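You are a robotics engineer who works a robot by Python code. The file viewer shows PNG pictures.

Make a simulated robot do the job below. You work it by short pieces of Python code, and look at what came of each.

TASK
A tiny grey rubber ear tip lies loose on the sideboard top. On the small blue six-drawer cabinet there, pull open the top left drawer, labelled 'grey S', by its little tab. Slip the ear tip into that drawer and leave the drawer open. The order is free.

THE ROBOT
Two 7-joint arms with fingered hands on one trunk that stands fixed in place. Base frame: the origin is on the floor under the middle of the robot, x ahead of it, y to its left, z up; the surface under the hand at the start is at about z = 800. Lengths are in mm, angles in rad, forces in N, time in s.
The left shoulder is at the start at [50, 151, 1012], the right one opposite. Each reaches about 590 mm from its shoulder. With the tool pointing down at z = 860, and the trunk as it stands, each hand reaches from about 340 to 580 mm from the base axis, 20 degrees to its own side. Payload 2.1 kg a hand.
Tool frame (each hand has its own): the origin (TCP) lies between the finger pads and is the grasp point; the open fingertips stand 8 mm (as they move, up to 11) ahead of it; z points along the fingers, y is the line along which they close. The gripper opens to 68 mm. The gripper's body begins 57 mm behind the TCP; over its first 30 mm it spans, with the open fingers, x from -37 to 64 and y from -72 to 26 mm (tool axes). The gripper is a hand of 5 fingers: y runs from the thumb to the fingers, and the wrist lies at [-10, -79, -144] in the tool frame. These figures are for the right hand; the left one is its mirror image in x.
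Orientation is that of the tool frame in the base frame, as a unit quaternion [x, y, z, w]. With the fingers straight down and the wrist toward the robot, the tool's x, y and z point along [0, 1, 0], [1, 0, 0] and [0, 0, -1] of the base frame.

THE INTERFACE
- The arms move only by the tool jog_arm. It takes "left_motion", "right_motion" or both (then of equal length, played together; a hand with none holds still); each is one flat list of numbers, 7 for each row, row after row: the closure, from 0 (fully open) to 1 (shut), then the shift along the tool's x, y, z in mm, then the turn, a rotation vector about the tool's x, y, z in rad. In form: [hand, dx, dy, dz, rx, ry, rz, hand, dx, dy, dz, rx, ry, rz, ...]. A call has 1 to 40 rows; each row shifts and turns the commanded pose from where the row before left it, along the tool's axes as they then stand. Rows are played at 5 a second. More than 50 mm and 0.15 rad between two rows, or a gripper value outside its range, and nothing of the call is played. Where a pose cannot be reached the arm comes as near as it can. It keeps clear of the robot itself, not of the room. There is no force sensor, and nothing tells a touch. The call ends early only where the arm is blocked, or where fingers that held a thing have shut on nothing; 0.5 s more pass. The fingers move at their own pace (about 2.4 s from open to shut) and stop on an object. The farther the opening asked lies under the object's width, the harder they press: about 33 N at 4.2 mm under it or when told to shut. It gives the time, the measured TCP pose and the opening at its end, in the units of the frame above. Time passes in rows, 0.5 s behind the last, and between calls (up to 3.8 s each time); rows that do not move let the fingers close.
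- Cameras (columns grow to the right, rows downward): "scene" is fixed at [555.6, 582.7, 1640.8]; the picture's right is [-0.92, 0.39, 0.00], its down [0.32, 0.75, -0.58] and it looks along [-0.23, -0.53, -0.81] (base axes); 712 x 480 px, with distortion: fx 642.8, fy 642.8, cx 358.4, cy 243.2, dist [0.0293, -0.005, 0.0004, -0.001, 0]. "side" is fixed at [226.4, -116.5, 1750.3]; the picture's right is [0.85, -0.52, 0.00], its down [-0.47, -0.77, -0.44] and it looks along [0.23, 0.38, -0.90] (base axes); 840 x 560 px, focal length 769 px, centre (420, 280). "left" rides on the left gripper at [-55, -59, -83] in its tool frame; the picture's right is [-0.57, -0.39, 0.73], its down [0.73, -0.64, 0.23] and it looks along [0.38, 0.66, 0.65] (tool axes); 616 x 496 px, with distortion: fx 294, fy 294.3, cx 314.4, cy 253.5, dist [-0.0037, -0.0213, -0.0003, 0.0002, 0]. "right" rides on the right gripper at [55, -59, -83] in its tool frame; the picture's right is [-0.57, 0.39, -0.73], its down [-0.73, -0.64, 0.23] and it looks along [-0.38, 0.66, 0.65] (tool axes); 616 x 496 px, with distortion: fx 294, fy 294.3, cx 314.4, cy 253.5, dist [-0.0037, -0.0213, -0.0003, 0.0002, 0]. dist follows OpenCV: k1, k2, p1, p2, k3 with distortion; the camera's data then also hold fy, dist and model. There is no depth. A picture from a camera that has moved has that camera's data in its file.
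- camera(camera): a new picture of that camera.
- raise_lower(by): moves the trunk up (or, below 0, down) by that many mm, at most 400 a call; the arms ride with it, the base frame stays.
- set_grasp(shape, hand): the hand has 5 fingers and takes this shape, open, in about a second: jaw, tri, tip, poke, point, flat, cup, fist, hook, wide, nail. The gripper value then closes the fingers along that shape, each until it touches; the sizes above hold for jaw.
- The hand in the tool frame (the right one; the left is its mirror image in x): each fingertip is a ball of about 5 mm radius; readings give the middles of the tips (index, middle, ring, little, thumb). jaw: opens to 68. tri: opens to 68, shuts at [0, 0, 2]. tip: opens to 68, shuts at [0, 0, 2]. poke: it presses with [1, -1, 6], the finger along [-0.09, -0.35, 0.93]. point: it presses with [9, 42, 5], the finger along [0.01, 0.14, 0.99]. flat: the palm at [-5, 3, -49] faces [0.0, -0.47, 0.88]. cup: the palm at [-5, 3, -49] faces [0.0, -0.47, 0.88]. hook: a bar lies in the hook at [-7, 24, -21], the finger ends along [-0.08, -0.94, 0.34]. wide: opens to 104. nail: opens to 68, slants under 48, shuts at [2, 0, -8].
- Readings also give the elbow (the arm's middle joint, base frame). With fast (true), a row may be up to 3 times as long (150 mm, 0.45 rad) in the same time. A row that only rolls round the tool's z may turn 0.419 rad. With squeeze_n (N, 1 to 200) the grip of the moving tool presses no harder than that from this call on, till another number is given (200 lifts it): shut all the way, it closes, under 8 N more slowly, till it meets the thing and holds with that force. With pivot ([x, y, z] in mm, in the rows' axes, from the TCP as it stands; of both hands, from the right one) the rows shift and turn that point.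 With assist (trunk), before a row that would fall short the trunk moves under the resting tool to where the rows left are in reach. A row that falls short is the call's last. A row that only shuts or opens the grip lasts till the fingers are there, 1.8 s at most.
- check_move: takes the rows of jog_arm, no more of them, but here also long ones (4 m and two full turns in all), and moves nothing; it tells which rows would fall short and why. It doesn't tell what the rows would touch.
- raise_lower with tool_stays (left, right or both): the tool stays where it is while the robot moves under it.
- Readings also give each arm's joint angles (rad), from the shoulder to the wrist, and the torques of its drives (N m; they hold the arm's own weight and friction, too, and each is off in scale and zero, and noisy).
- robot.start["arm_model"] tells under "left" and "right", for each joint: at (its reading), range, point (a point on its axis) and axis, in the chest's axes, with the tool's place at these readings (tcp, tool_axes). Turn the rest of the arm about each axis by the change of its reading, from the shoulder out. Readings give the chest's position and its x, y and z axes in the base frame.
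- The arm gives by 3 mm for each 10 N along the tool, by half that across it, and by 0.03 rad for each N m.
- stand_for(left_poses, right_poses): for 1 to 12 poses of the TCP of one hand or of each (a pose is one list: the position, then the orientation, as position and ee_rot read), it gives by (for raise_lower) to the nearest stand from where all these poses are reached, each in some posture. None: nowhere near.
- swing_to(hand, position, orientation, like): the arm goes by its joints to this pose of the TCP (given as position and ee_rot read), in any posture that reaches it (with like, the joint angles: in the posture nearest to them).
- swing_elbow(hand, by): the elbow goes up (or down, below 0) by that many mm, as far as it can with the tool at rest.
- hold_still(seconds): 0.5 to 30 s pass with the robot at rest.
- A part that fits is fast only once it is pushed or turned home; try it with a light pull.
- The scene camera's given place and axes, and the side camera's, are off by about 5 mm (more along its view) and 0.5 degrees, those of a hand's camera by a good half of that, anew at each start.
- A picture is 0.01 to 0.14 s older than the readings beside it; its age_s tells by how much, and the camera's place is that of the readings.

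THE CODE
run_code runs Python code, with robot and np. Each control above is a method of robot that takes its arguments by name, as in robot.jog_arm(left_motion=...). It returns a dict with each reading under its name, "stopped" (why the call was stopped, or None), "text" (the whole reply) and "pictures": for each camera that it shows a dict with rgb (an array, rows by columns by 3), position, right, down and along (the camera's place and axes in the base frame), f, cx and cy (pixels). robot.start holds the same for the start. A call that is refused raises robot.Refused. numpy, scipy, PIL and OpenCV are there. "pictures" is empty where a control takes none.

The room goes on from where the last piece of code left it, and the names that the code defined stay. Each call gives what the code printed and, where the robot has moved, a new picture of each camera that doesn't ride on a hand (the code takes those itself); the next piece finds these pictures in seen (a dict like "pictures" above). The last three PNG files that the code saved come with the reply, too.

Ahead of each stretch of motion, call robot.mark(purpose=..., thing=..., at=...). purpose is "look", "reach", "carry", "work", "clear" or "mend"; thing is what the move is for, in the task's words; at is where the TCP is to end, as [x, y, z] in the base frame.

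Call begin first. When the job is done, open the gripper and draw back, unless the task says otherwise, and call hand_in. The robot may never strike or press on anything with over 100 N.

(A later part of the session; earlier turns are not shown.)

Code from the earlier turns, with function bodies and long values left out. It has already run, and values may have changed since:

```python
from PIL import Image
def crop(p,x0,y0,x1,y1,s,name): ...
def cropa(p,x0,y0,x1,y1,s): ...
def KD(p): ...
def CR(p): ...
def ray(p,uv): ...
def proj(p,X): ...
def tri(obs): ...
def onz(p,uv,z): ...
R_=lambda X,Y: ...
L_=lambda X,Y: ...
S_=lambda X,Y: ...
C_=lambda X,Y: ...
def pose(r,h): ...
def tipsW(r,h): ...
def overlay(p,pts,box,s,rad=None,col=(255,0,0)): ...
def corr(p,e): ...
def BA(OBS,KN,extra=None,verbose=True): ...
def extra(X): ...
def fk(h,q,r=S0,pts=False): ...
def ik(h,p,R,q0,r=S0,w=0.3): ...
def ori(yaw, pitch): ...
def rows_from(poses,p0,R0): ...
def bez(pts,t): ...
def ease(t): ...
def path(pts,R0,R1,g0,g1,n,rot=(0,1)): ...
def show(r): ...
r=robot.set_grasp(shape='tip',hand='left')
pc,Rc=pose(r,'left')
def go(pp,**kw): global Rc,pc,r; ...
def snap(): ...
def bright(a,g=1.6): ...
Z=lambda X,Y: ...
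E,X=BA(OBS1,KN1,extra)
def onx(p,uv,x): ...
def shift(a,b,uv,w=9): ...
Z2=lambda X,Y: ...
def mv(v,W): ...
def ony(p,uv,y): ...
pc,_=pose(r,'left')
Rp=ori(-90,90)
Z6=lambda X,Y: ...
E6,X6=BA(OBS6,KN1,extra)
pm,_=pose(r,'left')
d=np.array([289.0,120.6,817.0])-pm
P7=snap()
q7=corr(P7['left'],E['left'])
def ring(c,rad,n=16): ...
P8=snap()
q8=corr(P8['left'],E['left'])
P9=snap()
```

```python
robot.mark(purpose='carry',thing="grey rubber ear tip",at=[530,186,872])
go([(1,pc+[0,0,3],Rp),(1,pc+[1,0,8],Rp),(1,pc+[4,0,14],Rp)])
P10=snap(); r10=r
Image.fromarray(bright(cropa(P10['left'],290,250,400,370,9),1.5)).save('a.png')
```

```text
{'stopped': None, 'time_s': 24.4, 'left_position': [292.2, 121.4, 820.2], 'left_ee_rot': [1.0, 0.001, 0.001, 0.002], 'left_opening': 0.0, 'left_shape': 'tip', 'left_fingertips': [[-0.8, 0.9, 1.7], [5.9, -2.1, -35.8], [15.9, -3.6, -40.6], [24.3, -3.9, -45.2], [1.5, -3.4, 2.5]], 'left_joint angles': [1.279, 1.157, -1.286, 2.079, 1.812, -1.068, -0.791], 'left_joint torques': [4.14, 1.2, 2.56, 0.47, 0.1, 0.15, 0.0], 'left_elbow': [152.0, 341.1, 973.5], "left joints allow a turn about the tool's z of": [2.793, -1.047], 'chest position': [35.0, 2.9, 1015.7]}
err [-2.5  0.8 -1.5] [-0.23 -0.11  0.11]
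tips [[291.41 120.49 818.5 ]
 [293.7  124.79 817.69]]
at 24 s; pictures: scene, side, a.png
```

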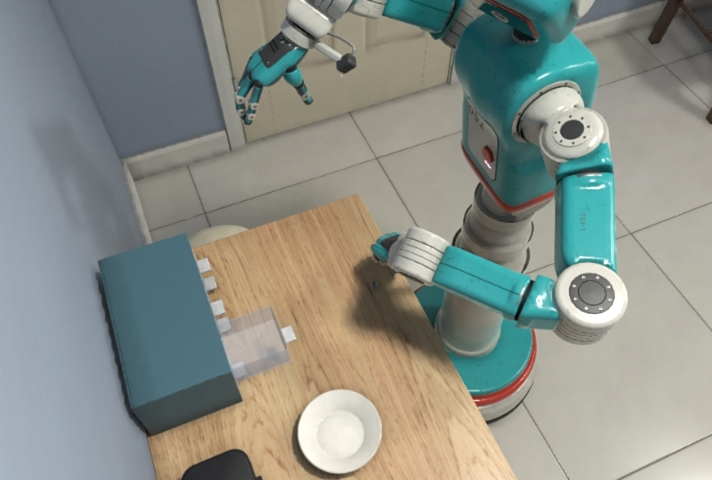

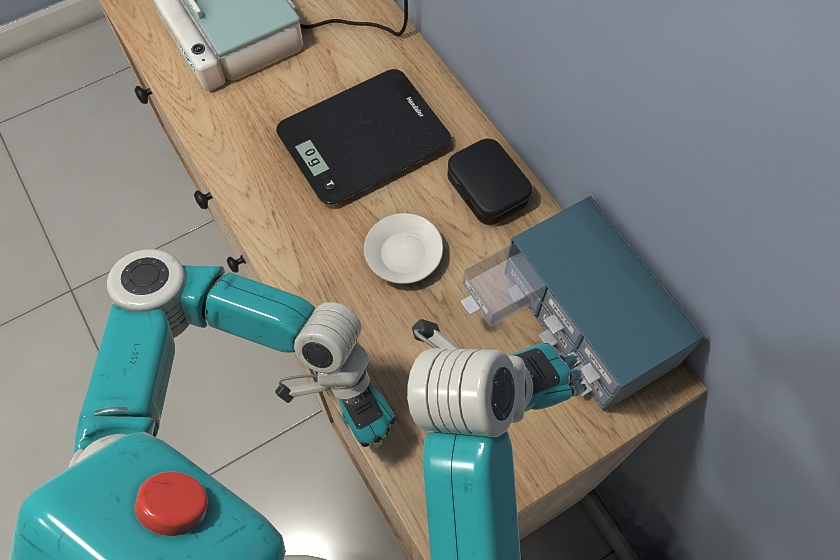

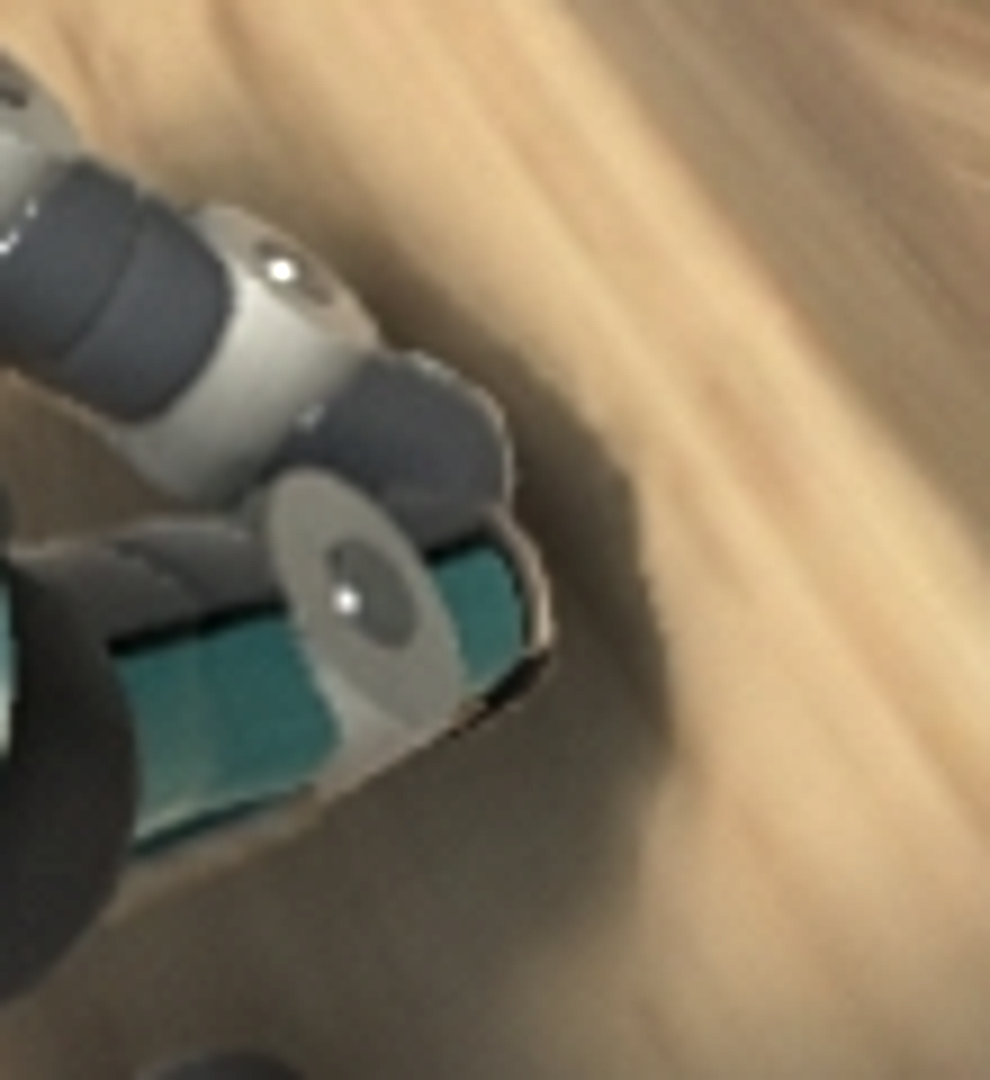

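```python
Image.fromarray(bright(cropa(P10['left'],270,330,370,430,9),2)).save('a.png')
Image.fromarray(np.hstack([bright(cropa(P10['scene'],355,265,395,305,14),1.8),bright(cropa(P10['side'],365,390,405,430,14),1.5)])).save('b.png')
```

```text
at 24 s; pictures: a.png, b.png
```

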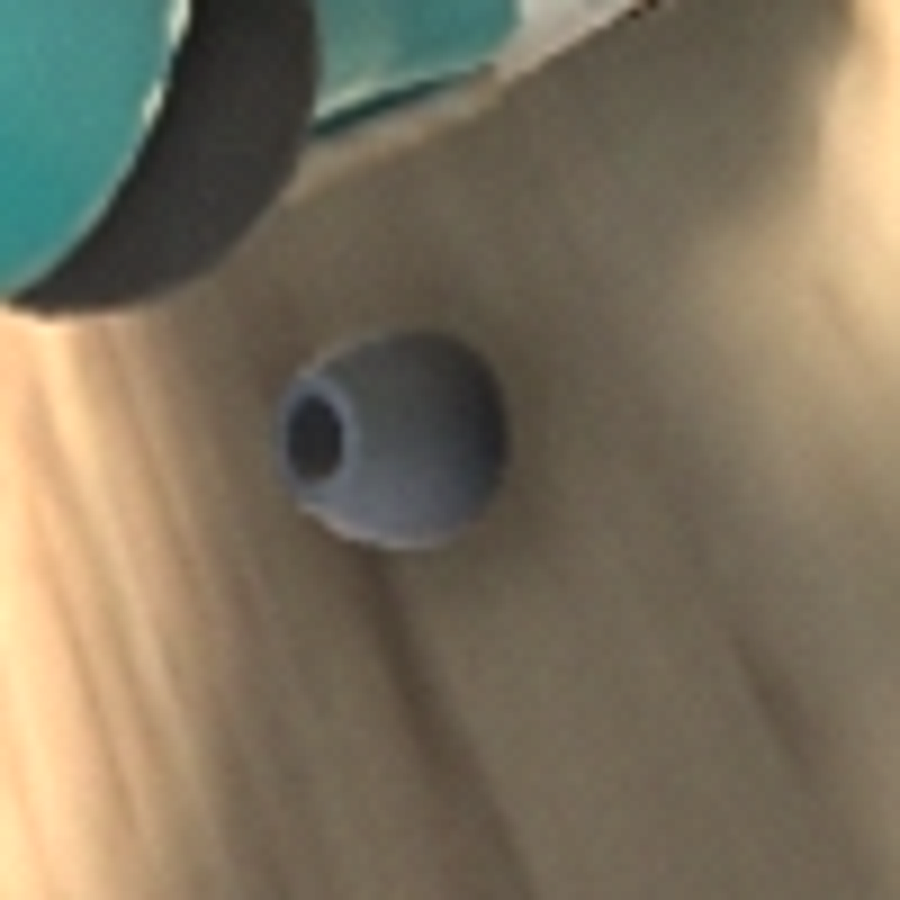

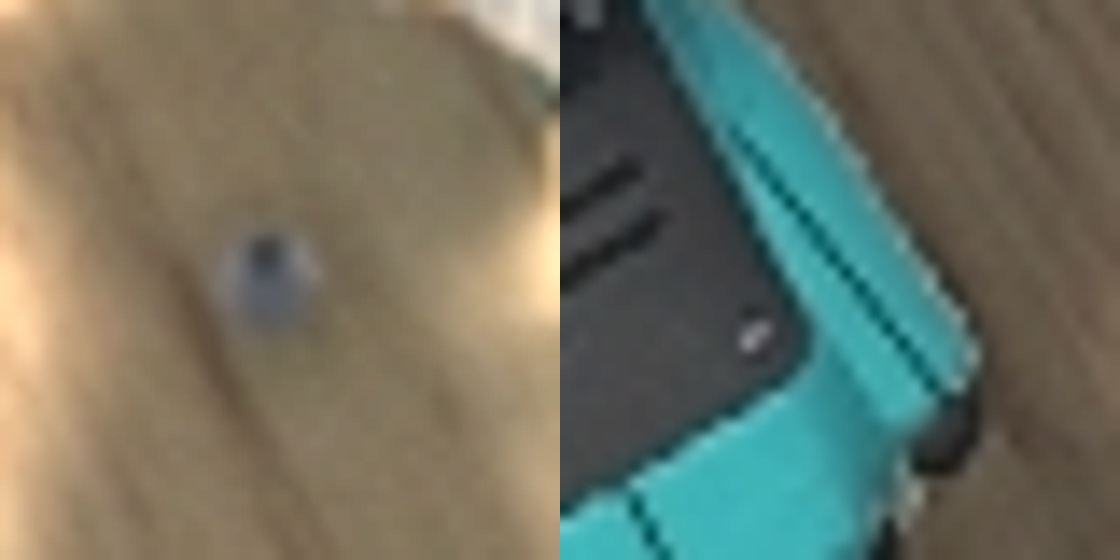

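```python
q10=corr(P10['left'],E['left'])
ZZ=lambda X,Y:(270+X/9,330+Y/9)
print(onz(q10,ZZ(315,438),808.8),onz(q10,ZZ(415,328),802.5),onz(q10,ZZ(400,550),802.5),onz(corr(P10['scene'],E6['scene']),(355+267/14,265+282/14),804))
et=onz(q10,ZZ(315,438),808.8); et[2]=800
robot.mark(purpose='mend',thing="grey rubber ear tip",at=[float(et[0]),float(et[1]),800.])
r=robot.set_grasp(shape='nail',hand='left'); show(r)
for yaw in [0,-15,-30]:
    Rn=ori(yaw,90)
    pp=path([pc,[305,123,840],et+[0,0,35],et+[0,-2,18]],Rc,Rn,0,.66,16)
    print(yaw,robot.check_move(left_motion=rows_from(pp+[(.66,et+[0,-2,-4],Rn)],pc,Rc))['text'])
    q=np.array(r['left_joint angles'])
    for g,p,R in pp+[(.66,et+[0,-2,-4],Rn)]:
        q,e=ik('left',p,R,q,r); pts=fk('left',q,r,True)[2]
    print(p,round(e,1),q,pts[3].round(),pts[5].round(),(p+R@[-55,-59,-83]).round())
```

```text
[331.48 127.66 808.8 ] [328.   123.83 802.5 ] [334.93 132.07 802.5 ] [331.94 128.69 804.  ]
{'stopped': None, 'time_s': 25.3, 'left_position': [292.2, 121.5, 820.1], 'left_ee_rot': [1.0, 0.001, 0.001, 0.002], 'left_opening': 68.2, 'left_shape': 'nail', 'left_fingertips': [[-0.6, 35.2, 3.2], [6.4, -3.2, -31.3], [16.0, -4.3, -38.9], [23.7, -4.1, -41.8], [0.2, -38.3, 1.0]], 'left_joint angles': [1.279, 1.157, -1.286, 2.079, 1.812, -1.066, -0.791], 'left_joint torques': [4.02, 1.34, 2.59, 0.42, 0.12, 0.12, 0.0], 'left_elbow': [152.0, 341.1, 973.5], 'chest position': [35.0, 3.0, 1015.8]}
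0 every row is in reach
left fingertips at the last pose, as now bent (base frame): [[365.0, 126.0, 792.0], [327.0, 131.0, 826.0], [326.0, 141.0, 834.0], [326.0, 149.0, 837.0], [292.0, 125.0, 794.0]]
[331.48 125.66 796.  ] 0.0 [ 1.13  0.99 -1.32  2.31  0.57 -1.42  1.31] [171. 322. 943.] [252. 135. 940.] [272.  71. 879.]
-15 every row is in reach
left fingertips at the last pose, as now bent (base frame): [[364.0, 116.0, 792.0], [329.0, 132.0, 826.0], [330.0, 142.0, 834.0], [333.0, 150.0, 837.0], [294.0, 135.0, 794.0]]
[331.48 125.66 796.  ] 0.0 [ 1.14  1.08 -1.32  2.29  0.67 -1.18  1.03] [159. 333. 952.] [258. 156. 940.] [260.  88. 879.]
-30 every row is in reach
left fingertips at the last pose, as now bent (base frame): [[360.0, 108.0, 792.0], [330.0, 132.0, 826.0], [335.0, 141.0, 834.0], [339.0, 148.0, 837.0], [297.0, 144.0, 794.0]]
[331.48 125.66 796.  ] 0.0 [ 1.16  1.13 -1.32  2.23  0.85 -0.98  0.69] [152. 339. 960.] [268. 174. 940.] [253. 108. 879.]
at 25 s; pictures: scene, side
```

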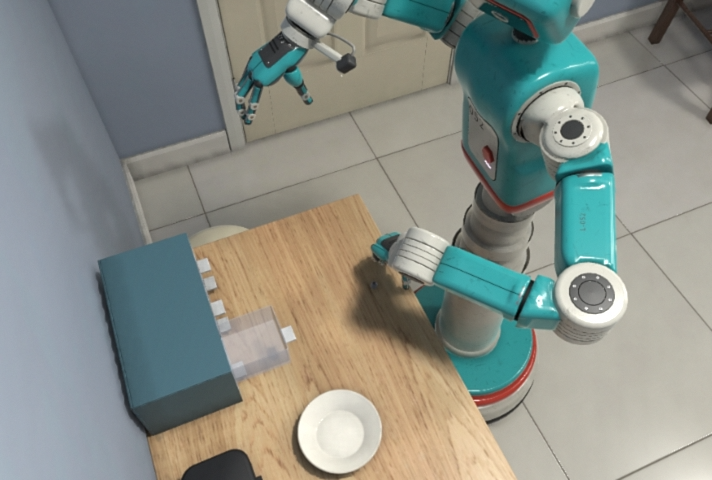

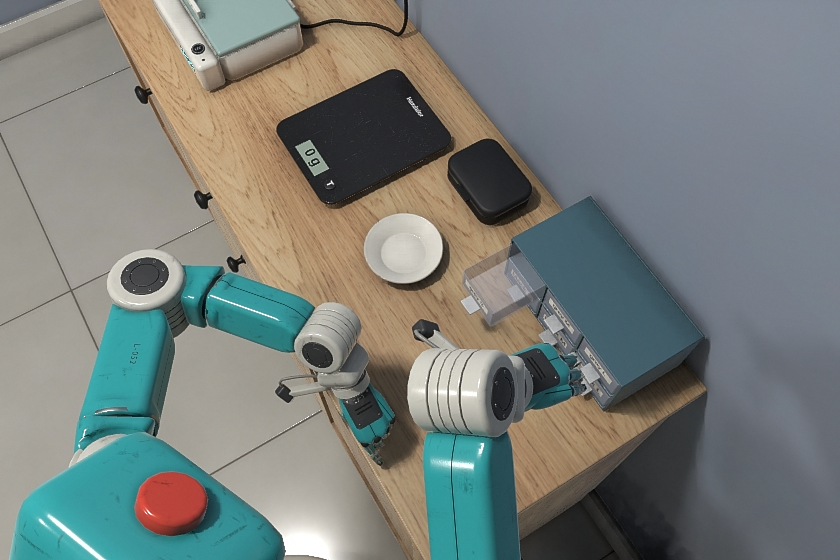

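```python
Rn=ori(0,90)
et=np.array([331.5,127.9,800])
pp=path([pc,[305,123,830],et+[0,2,30],et+[1.5,1.5,19]],Rc,Rn,.69,.69,15)
go(pp,squeeze_n=10)
P11=snap(); r11=r
q11=corr(P11['left'],E['left'])
Image.fromarray(bright(overlay(q11,np.vstack([ring(et,5.1),ring(et+[0,0,8.8],2.2,8),tipsW(r,'left')[[0,4]]]),(250,230,400,370),7),1.5)).save('a.png')
Image.fromarray(np.hstack([bright(cropa(P11['scene'],335,235,415,315,8),1.5),bright(cropa(P11['side'],350,375,430,455,8),1.5)])).save('b.png')
```

```text
{'stopped': None, 'time_s': 28.9, 'left_position': [331.5, 128.7, 819.2], 'left_ee_rot': [0.708, 0.706, 0.0, -0.001], 'left_opening': 20.6, 'left_shape': 'nail', 'left_fingertips': [[-1.1, 14.9, -8.8], [6.4, -3.2, -31.3], [16.7, -4.7, -36.8], [24.3, -5.0, -40.3], [-1.3, -16.2, -8.0]], 'left_joint angles': [1.222, 1.026, -1.299, 2.379, 0.667, -1.477, 1.312], 'left_joint torques': [3.62, 1.3, 2.27, 0.61, -0.23, 0.11, -0.03], 'left_elbow': [169.1, 324.5, 955.9], "left joints allow a turn about the tool's z of": [4.014, -1.571], 'chest position': [35.0, 2.7, 1015.8]}
err [-1.5 -0.7  0.2] [ 0.08  0.08 -0.16]
tips [[346.41 127.55 827.98]
 [315.31 127.43 827.22]]
at 29 s; pictures: scene, side, a.png, b.png
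```

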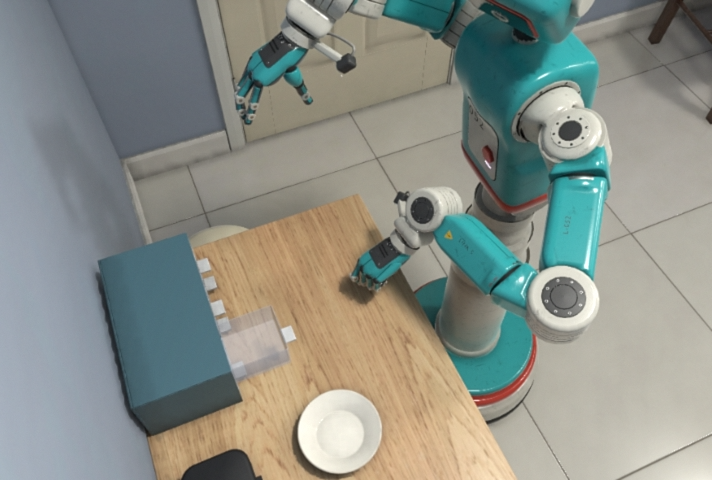

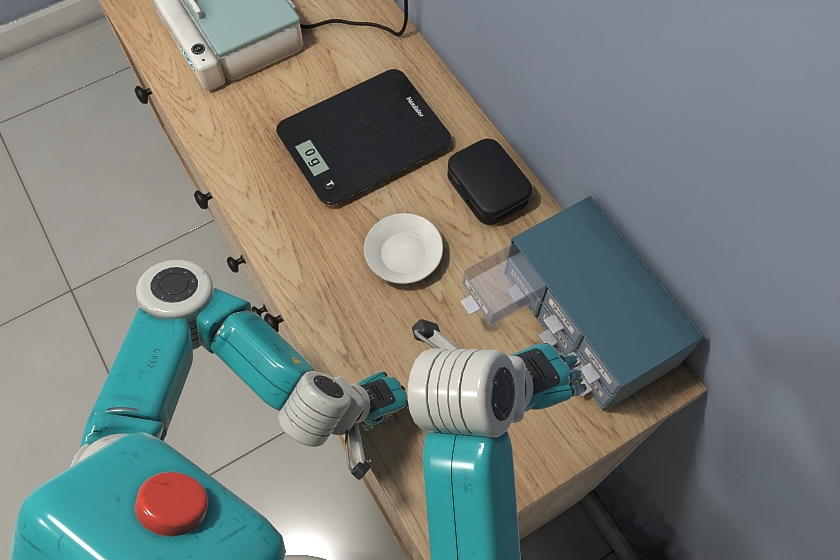

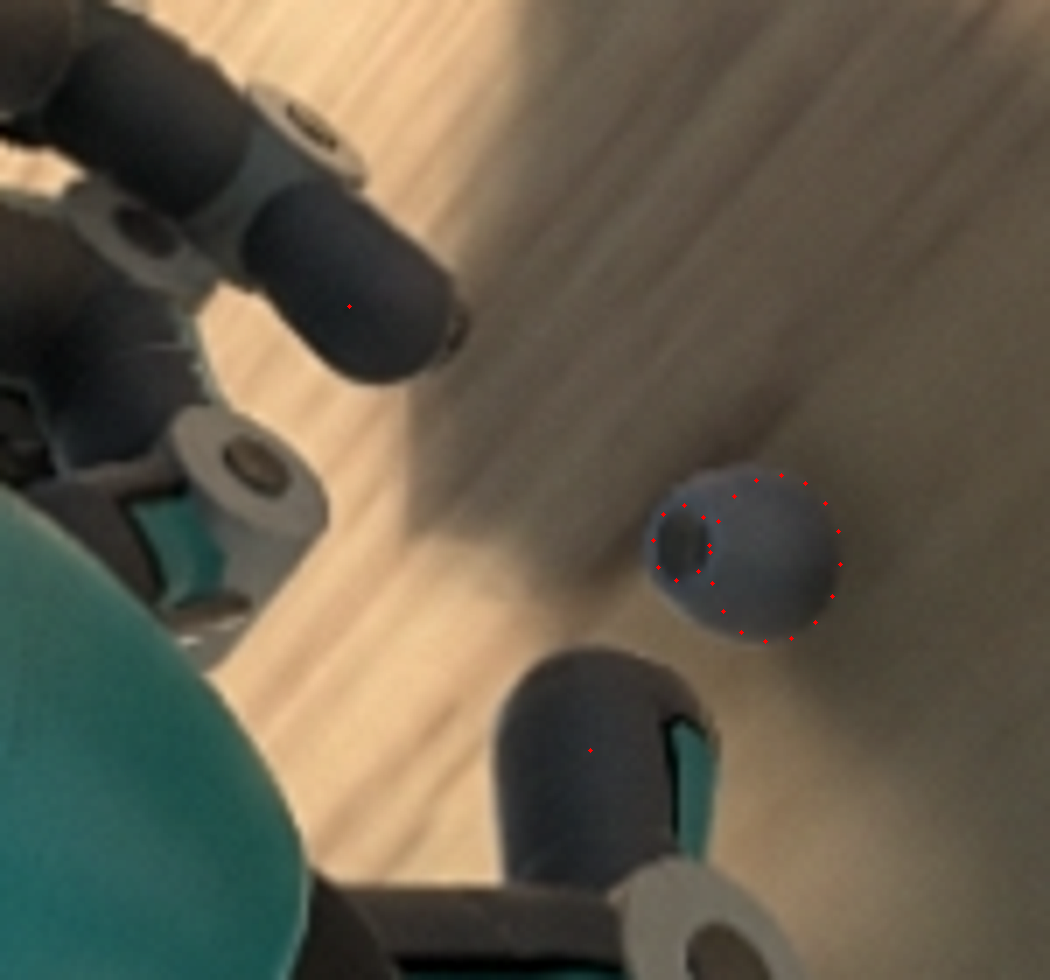

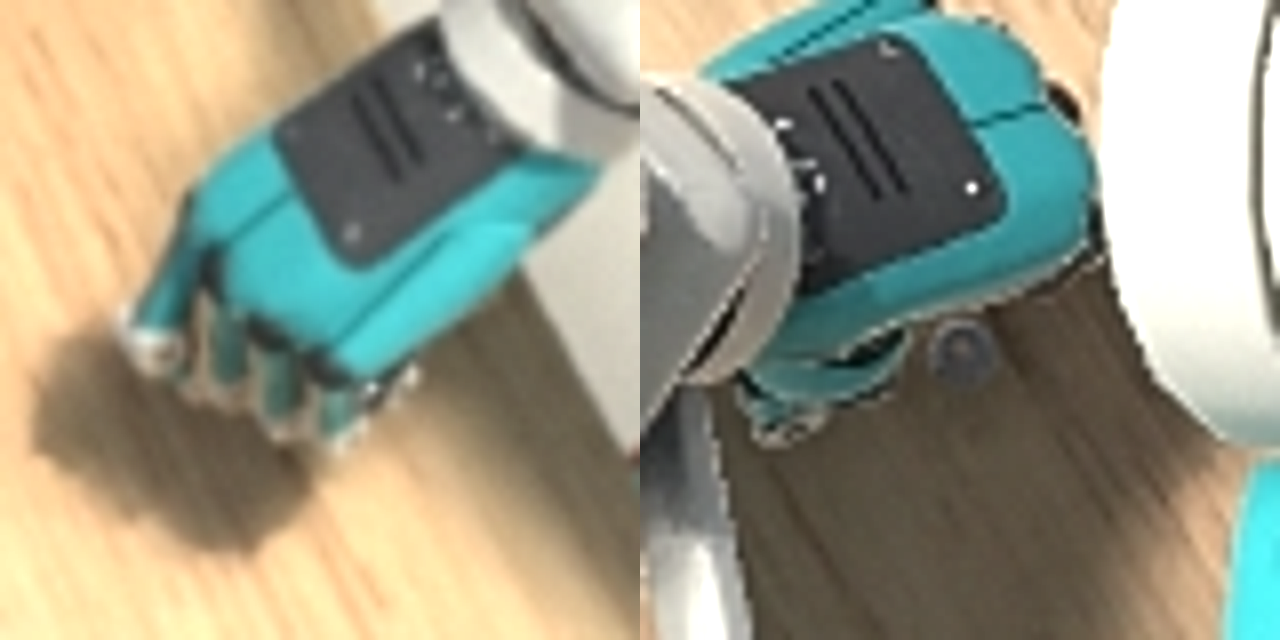

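```python
go(path([pc,pc+[0.3,0.9,-22]],Rc,Rn,.69,.69,6))
P12=snap(); r12=r
q12=corr(P12['left'],E['left'])
Image.fromarray(bright(overlay(q12,np.vstack([ring(et,5.1),ring(et+[0,0,8.8],2.2,8),tipsW(r,'left')[[0,4]],tipsW(r,'left')[[0,4]].mean(0)]),(270,245,380,365),9),1.9)).save('a.png')
Image.fromarray(bright(overlay(corr(P12['side'],E6['side']),tipsW(r,'left')[[0,4]],(360,395,415,445),16,5),1.8)).save('b.png')
```

```text
{'stopped': None, 'time_s': 30.4, 'left_position': [331.6, 129.7, 797.7], 'left_ee_rot': [0.708, 0.706, 0.0, -0.001], 'left_opening': 20.9, 'left_shape': 'nail', 'left_fingertips': [[-1.1, 14.9, -8.8], [6.4, -3.2, -31.3], [16.7, -4.7, -36.8], [24.3, -5.0, -40.3], [-1.3, -16.2, -8.0]], 'left_joint angles': [1.196, 1.028, -1.379, 2.342, 0.581, -1.405, 1.339], 'left_joint torques': [3.16, 1.39, 1.77, 0.95, -0.09, -0.01, 0.03], 'left_elbow': [167.8, 326.6, 951.6], "left joints allow a turn about the tool's z of": [4.014, -1.745], 'chest position': [34.9, 2.7, 1015.6]}
err [-1.7 -0.6  0.7] [ 0.08  0.08 -0.16]
tips [[346.51 128.55 806.48]
 [315.41 128.43 805.72]]
at 30 s; pictures: scene, side, a.png, b.png
```

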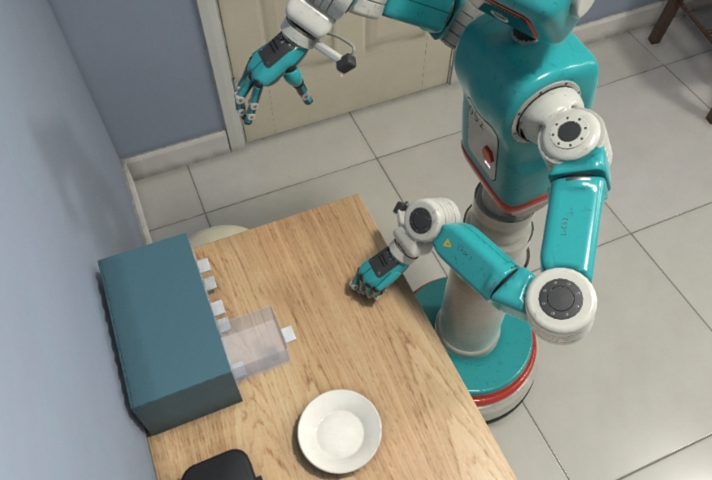

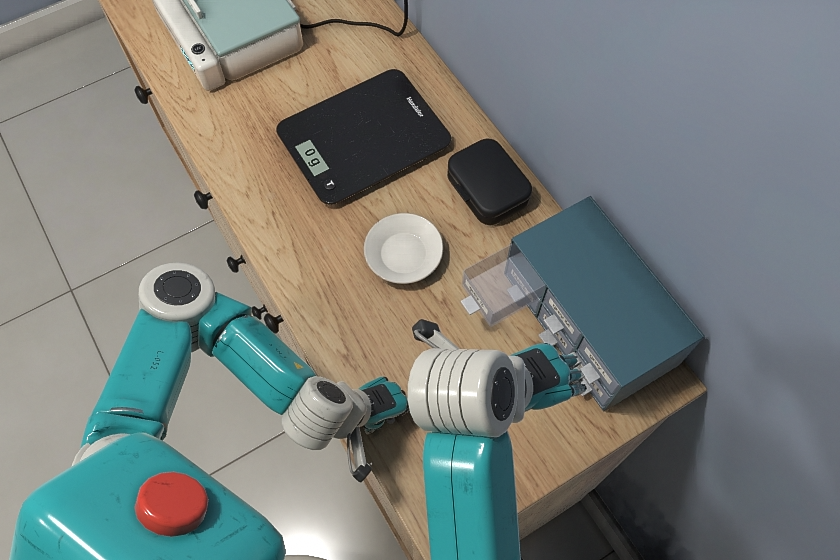

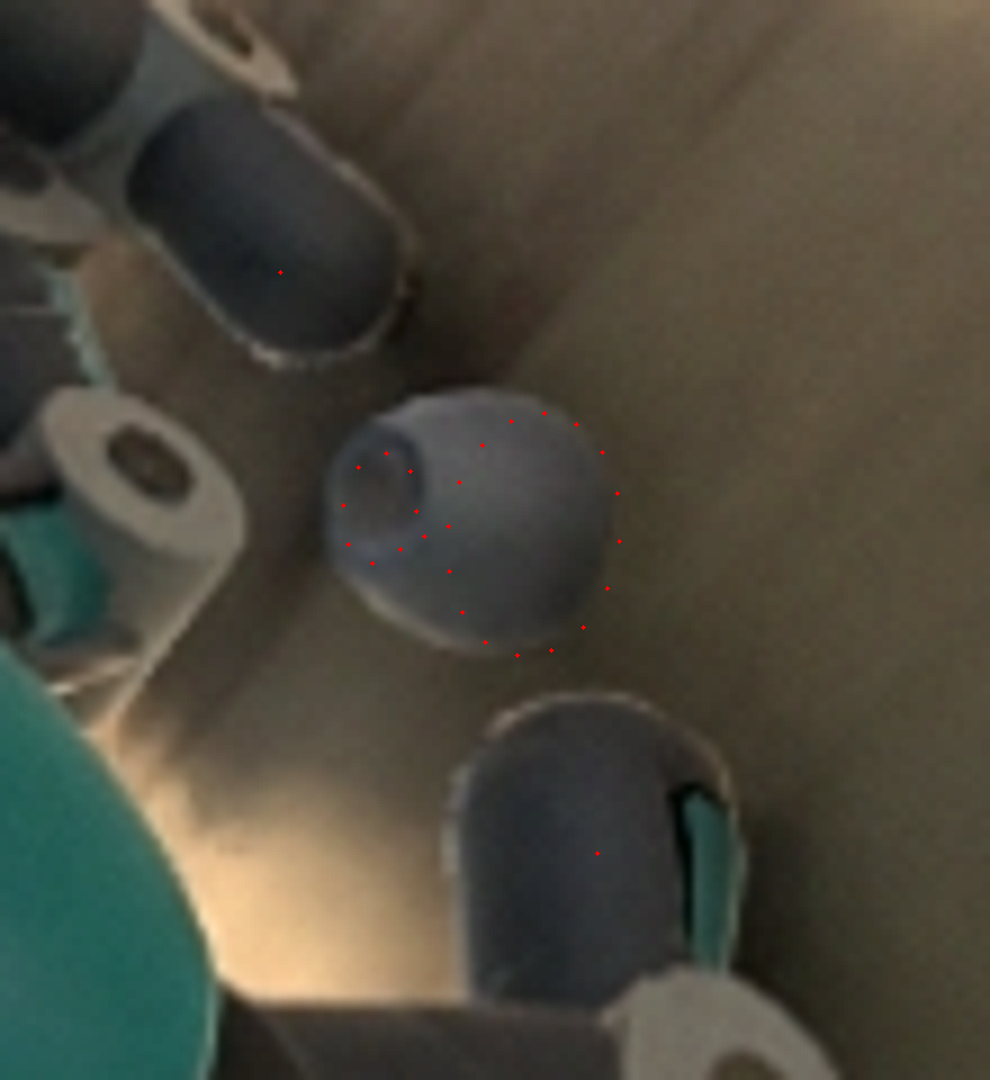

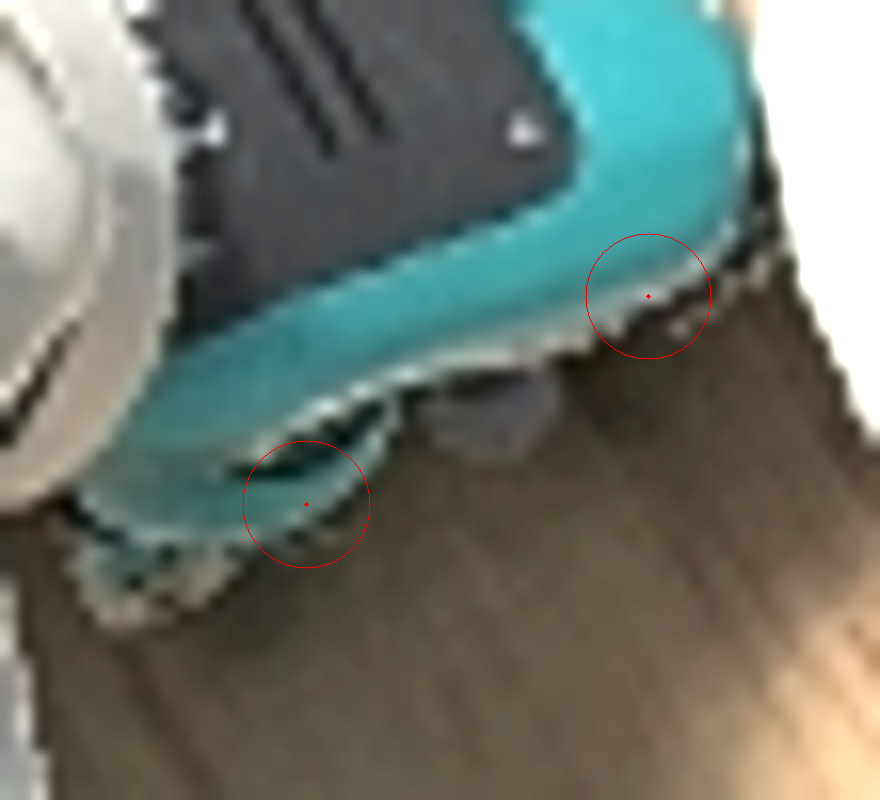

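```python
G=0.895
go([(G,pc.copy(),Rn)],squeeze_n=4)
P13=snap(); r13=r
q13=corr(P13['left'],E['left'])
Image.fromarray(bright(overlay(q13,tipsW(r,'left')[[0,4]],(270,245,380,365),9),1.9)).save('a.png')
Image.fromarray(bright(overlay(corr(P13['side'],E6['side']),tipsW(r,'left')[[0,4]],(360,395,415,445),16,5),1.8)).save('b.png')
```

```text
{'stopped': None, 'time_s': 31.7, 'left_position': [331.4, 129.7, 797.3], 'left_ee_rot': [0.708, 0.706, 0.0, -0.001], 'left_opening': 8.7, 'left_shape': 'nail', 'left_fingertips': [[-2.0, 7.4, -8.0], [6.8, -1.8, -33.6], [16.4, -5.6, -39.1], [24.3, -4.5, -43.0], [-1.3, -8.3, -9.3]], 'left_joint angles': [1.194, 1.028, -1.379, 2.342, 0.581, -1.405, 1.339], 'left_joint torques': [4.08, 0.93, 2.21, 0.71, -0.21, 0.03, 0.0], 'left_elbow': [167.8, 326.6, 951.6], "left joints allow a turn about the tool's z of": [4.014, -1.745], 'chest position': [34.9, 2.7, 1015.5]}
err [-1.9 -0.6  0.3] [ 0.08  0.08 -0.16]
tips [[338.81 127.67 805.29]
 [323.11 128.41 806.61]]
at 32 s; pictures: scene, side, a.png, b.png
```

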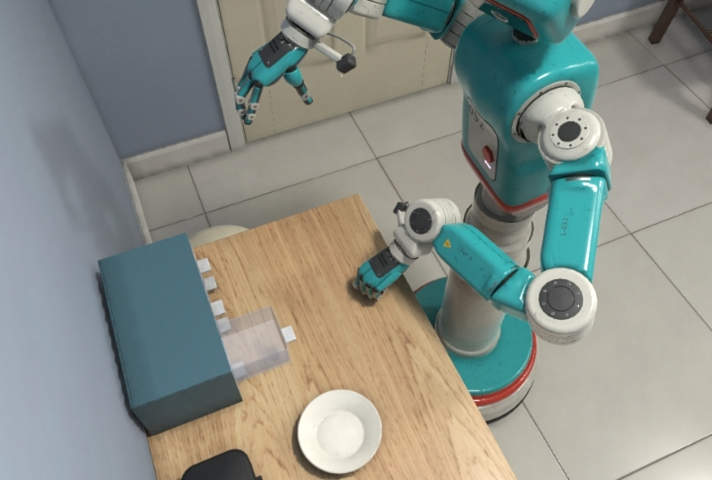

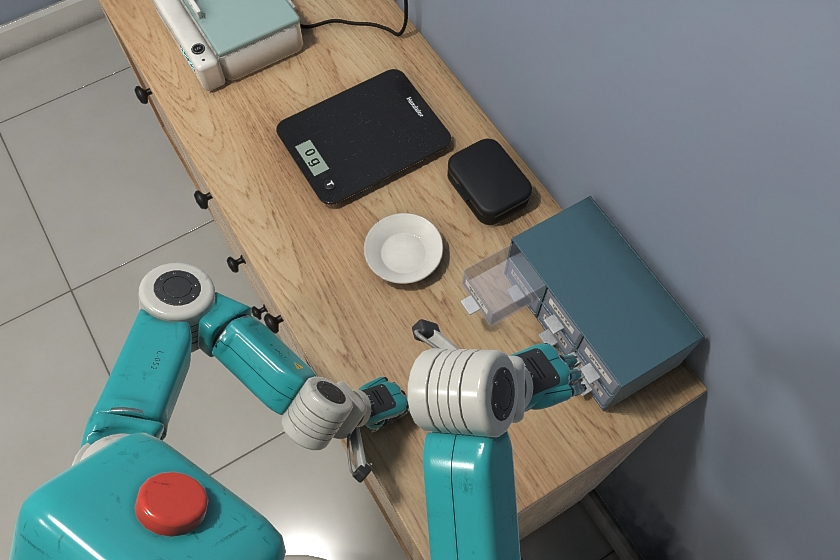

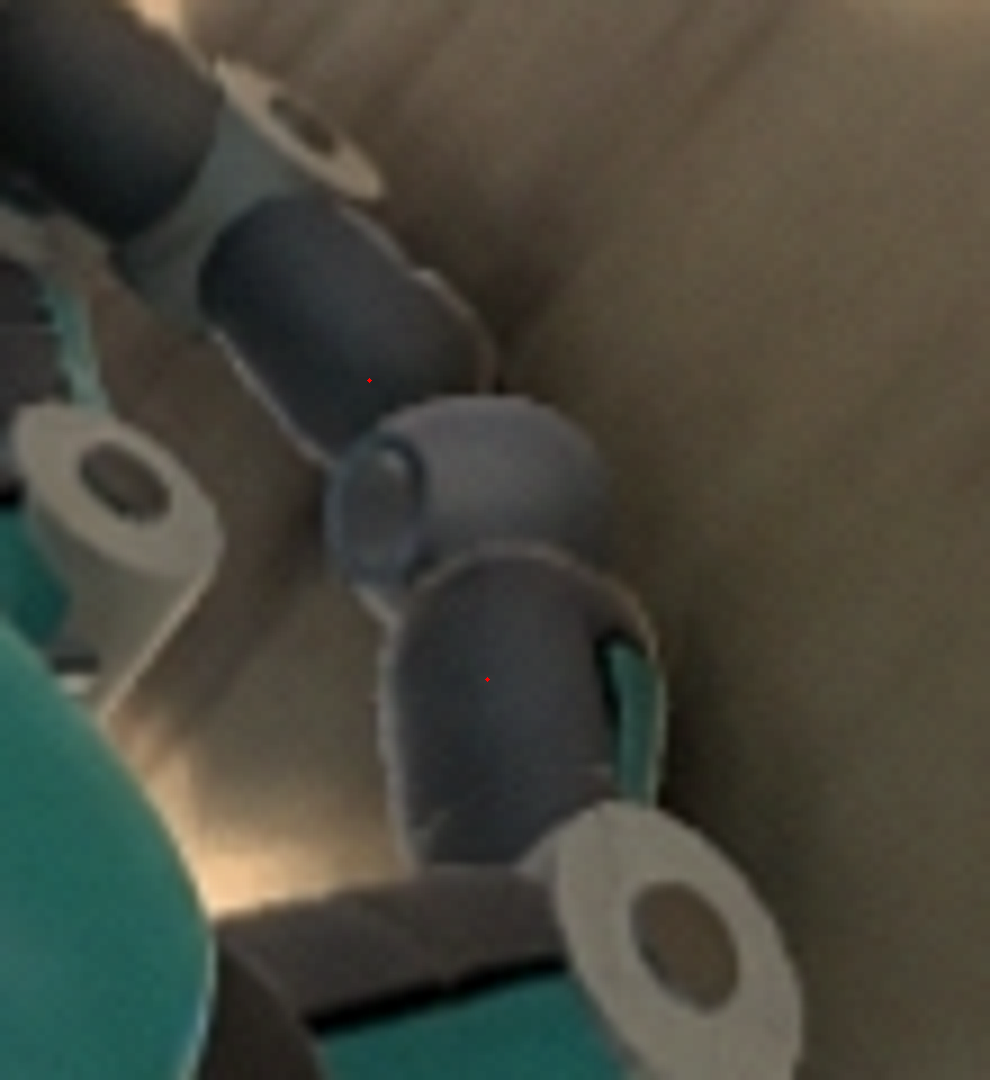

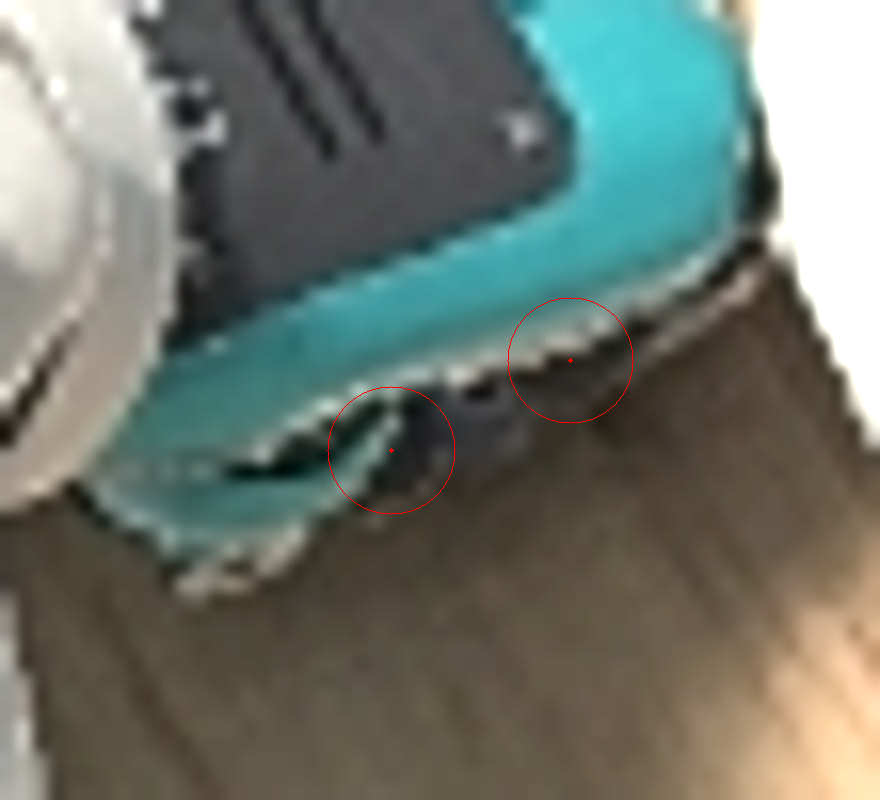

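```python
robot.mark(purpose='carry',thing="grey rubber ear tip",at=[531,175,865])
go([(G,pc+[0,0,6],Rn),(G,pc+[0,0,14],Rn),(G,pc+[0,0,20],Rn)])
P14=snap(); r14=r
q14=corr(P14['left'],E['left'])
Image.fromarray(bright(overlay(q14,tipsW(r,'left')[[0,4]],(270,245,380,365),9),1.7)).save('a.png')
Image.fromarray(np.hstack([cropa(P14['scene'],200,290,310,400,6),cropa(P14['side'],450,225,560,335,6)])).save('b.png')
Image.fromarray(bright(cropa(P14['right'],0,30,180,210,5),1.3)).save('c.png')
```

```text
{'stopped': None, 'time_s': 32.8, 'left_position': [330.7, 129.8, 816.3], 'left_ee_rot': [0.708, 0.706, 0.0, -0.001], 'left_opening': 6.1, 'left_shape': 'nail', 'left_fingertips': [[-1.6, 6.4, -7.1], [6.1, -3.0, -34.5], [16.9, -4.5, -38.6], [24.3, -4.5, -43.0], [-1.0, -11.0, -8.2]], 'left_joint angles': [1.243, 1.035, -1.335, 2.377, 0.661, -1.456, 1.323], 'left_joint torques': [3.79, 0.7, 2.38, 0.78, -0.24, 0.02, 0.04], 'left_elbow': [171.6, 325.1, 957.2], "left joints allow a turn about the tool's z of": [4.014, -1.571], 'chest position': [35.0, 2.8, 1015.6]}
err [-2.6 -0.5 -0.7] [ 0.08  0.08 -0.16]
tips [[337.11 128.17 823.39]
 [319.71 128.82 824.51]]
at 33 s; pictures: scene, side, a.png, b.png, c.png
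```

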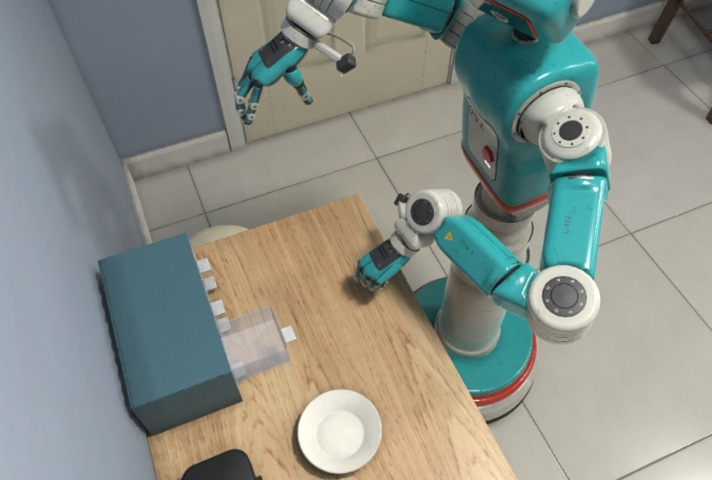

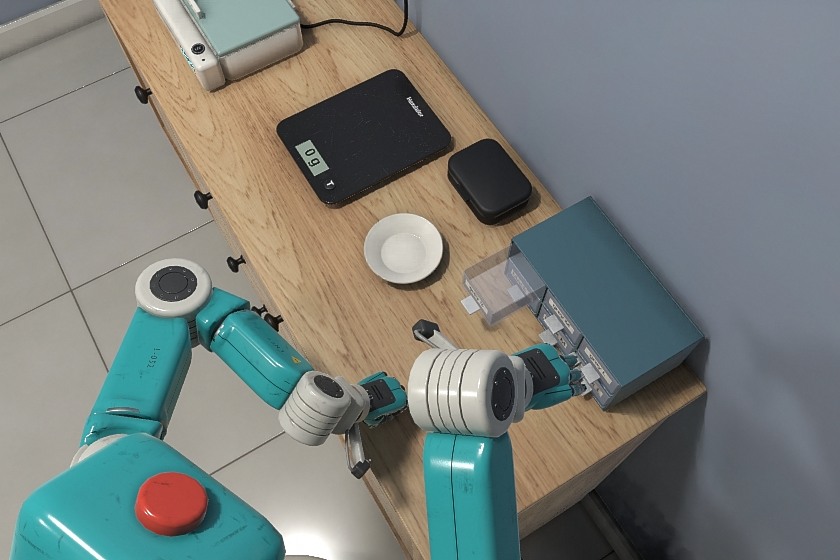

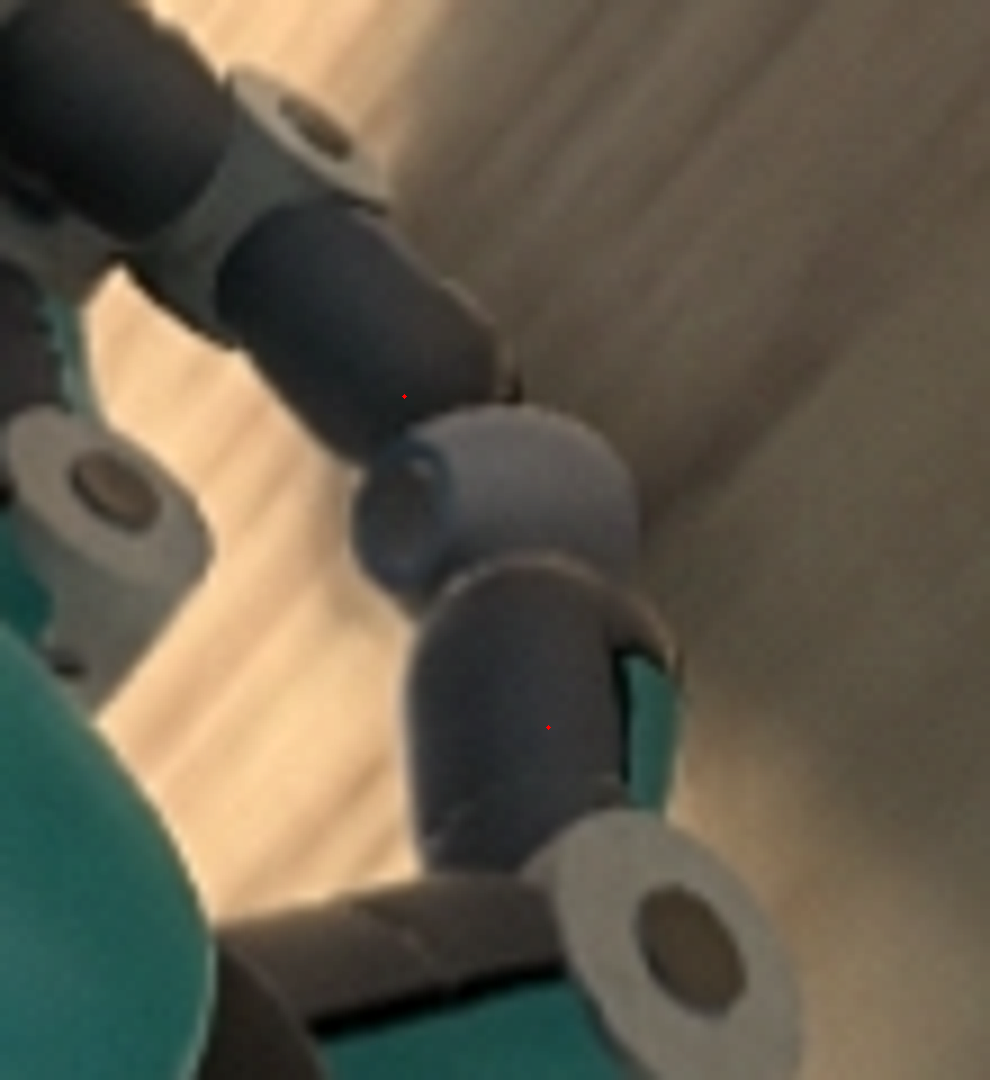

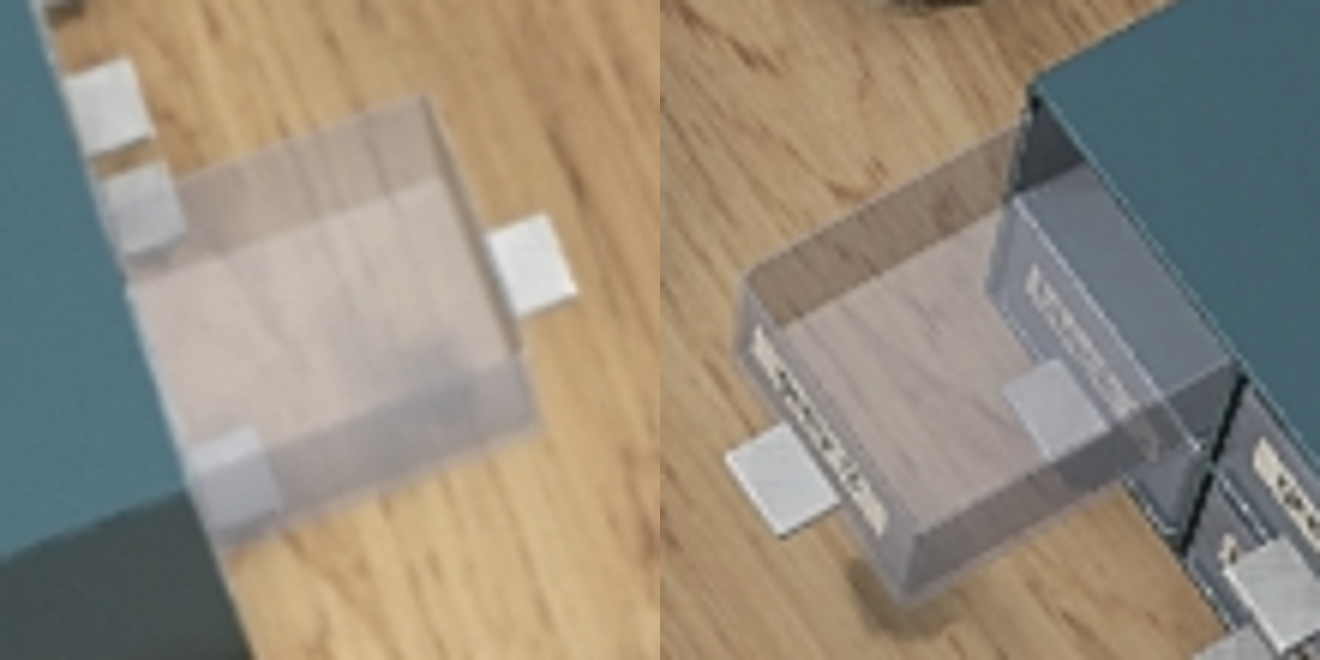

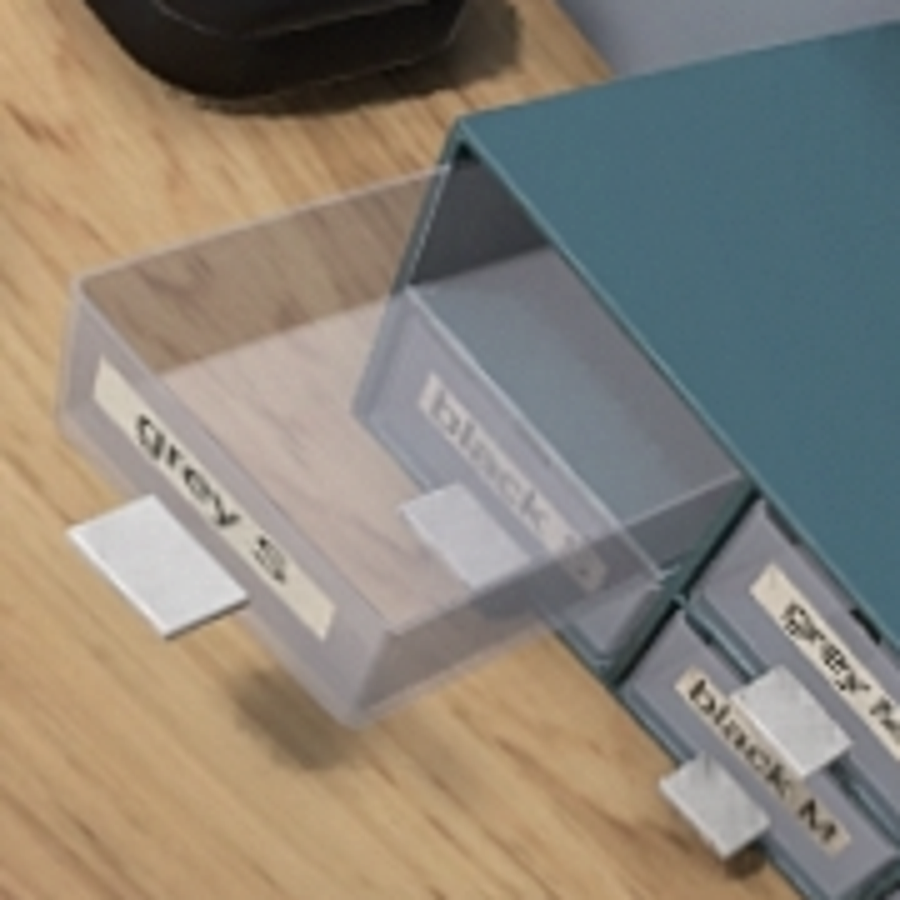

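```python
sc,sd,rt=[corr(P14[c],E6[c]) for c in('scene','side','right')]
A=lambda X,Y:(200+X/6,290+Y/6); B=lambda X,Y:(450+(X-660)/6,225+Y/6); C=lambda X,Y:(X/5,30+Y/5)
print('rim fl',tri([(sc,A(523,354)),(sd,B(743,275)),(rt,C(75,283))]))
print('rim fr',tri([(sc,A(427,92)),(sd,B(914,539)),(rt,C(390,638))]))
print('bot fl',tri([(sc,A(538,428)),(sd,B(733,350)),(rt,C(57,418))]))
print('bot fr',tri([(sd,B(903,610)),(rt,C(350,729))]))
print('tab fl',tri([(sc,A(579,293)),(sd,B(726,460)),(rt,C(67,530))]))
print('cab fl',tri([(sc,A(190,486)),(sd,B(1032,82)),(rt,C(458,118))]))
print('rim br',tri([(sd,B(1229,357)),(rt,C(738,472))]))
p,R=pose(r,'left')
def tool_on_x(uv,x):
    o,d=ray(q14,uv); o=R.T@(o-p); d=R.T@d; return o+d*(x-o[0])/d[0]
print('thumb IP',tool_on_x((346.7,350.6),-8),tool_on_x((346.7,350.6),-11))
Image.fromarray(bright(cropa(P14['left'],100,170,400,450,4),1.5)).save('a.png')
Image.fromarray(np.hstack([bright(cropa(P14['scene'],335,225,415,305,8),1.3),bright(cropa(P14['side'],345,365,425,445,8),1.5)])).save('b.png')
```

```text
rim fl (array([495.24, 220.36, 893.99]), [[0.2, 0.1], [0.1, 0.0], [0.2, -0.0]])
rim fr (array([493.01, 152.43, 893.61]), [[0.5, 0.1], [0.6, -0.0], [-0.2, -0.1]])
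bot fl (array([494.98, 220.25, 856.22]), [[0.4, 0.2], [0.2, 0.9], [0.2, -1.3]])
bot fr (array([493.27, 152.54, 855.2 ]), [[0.1, 0.2], [-0.1, -0.2]])
tab fl (array([477.32, 197.39, 866.11]), [[-0.3, -0.0], [-0.2, -0.2], [-0.2, 0.4]])
cab fl (array([568.76, 224.19, 901.43]), [[-0.5, -0.1], [-0.1, -0.2], [-0.6, 0.3]])
rim br (array([567.68, 150.9 , 899.  ]), [[0.1, 0.2], [-0.1, -0.2]])
thumb IP [ -8.   -26.12 -16.84] [-11.   -28.32 -21.14]
at 33 s; pictures: a.png, b.png
```

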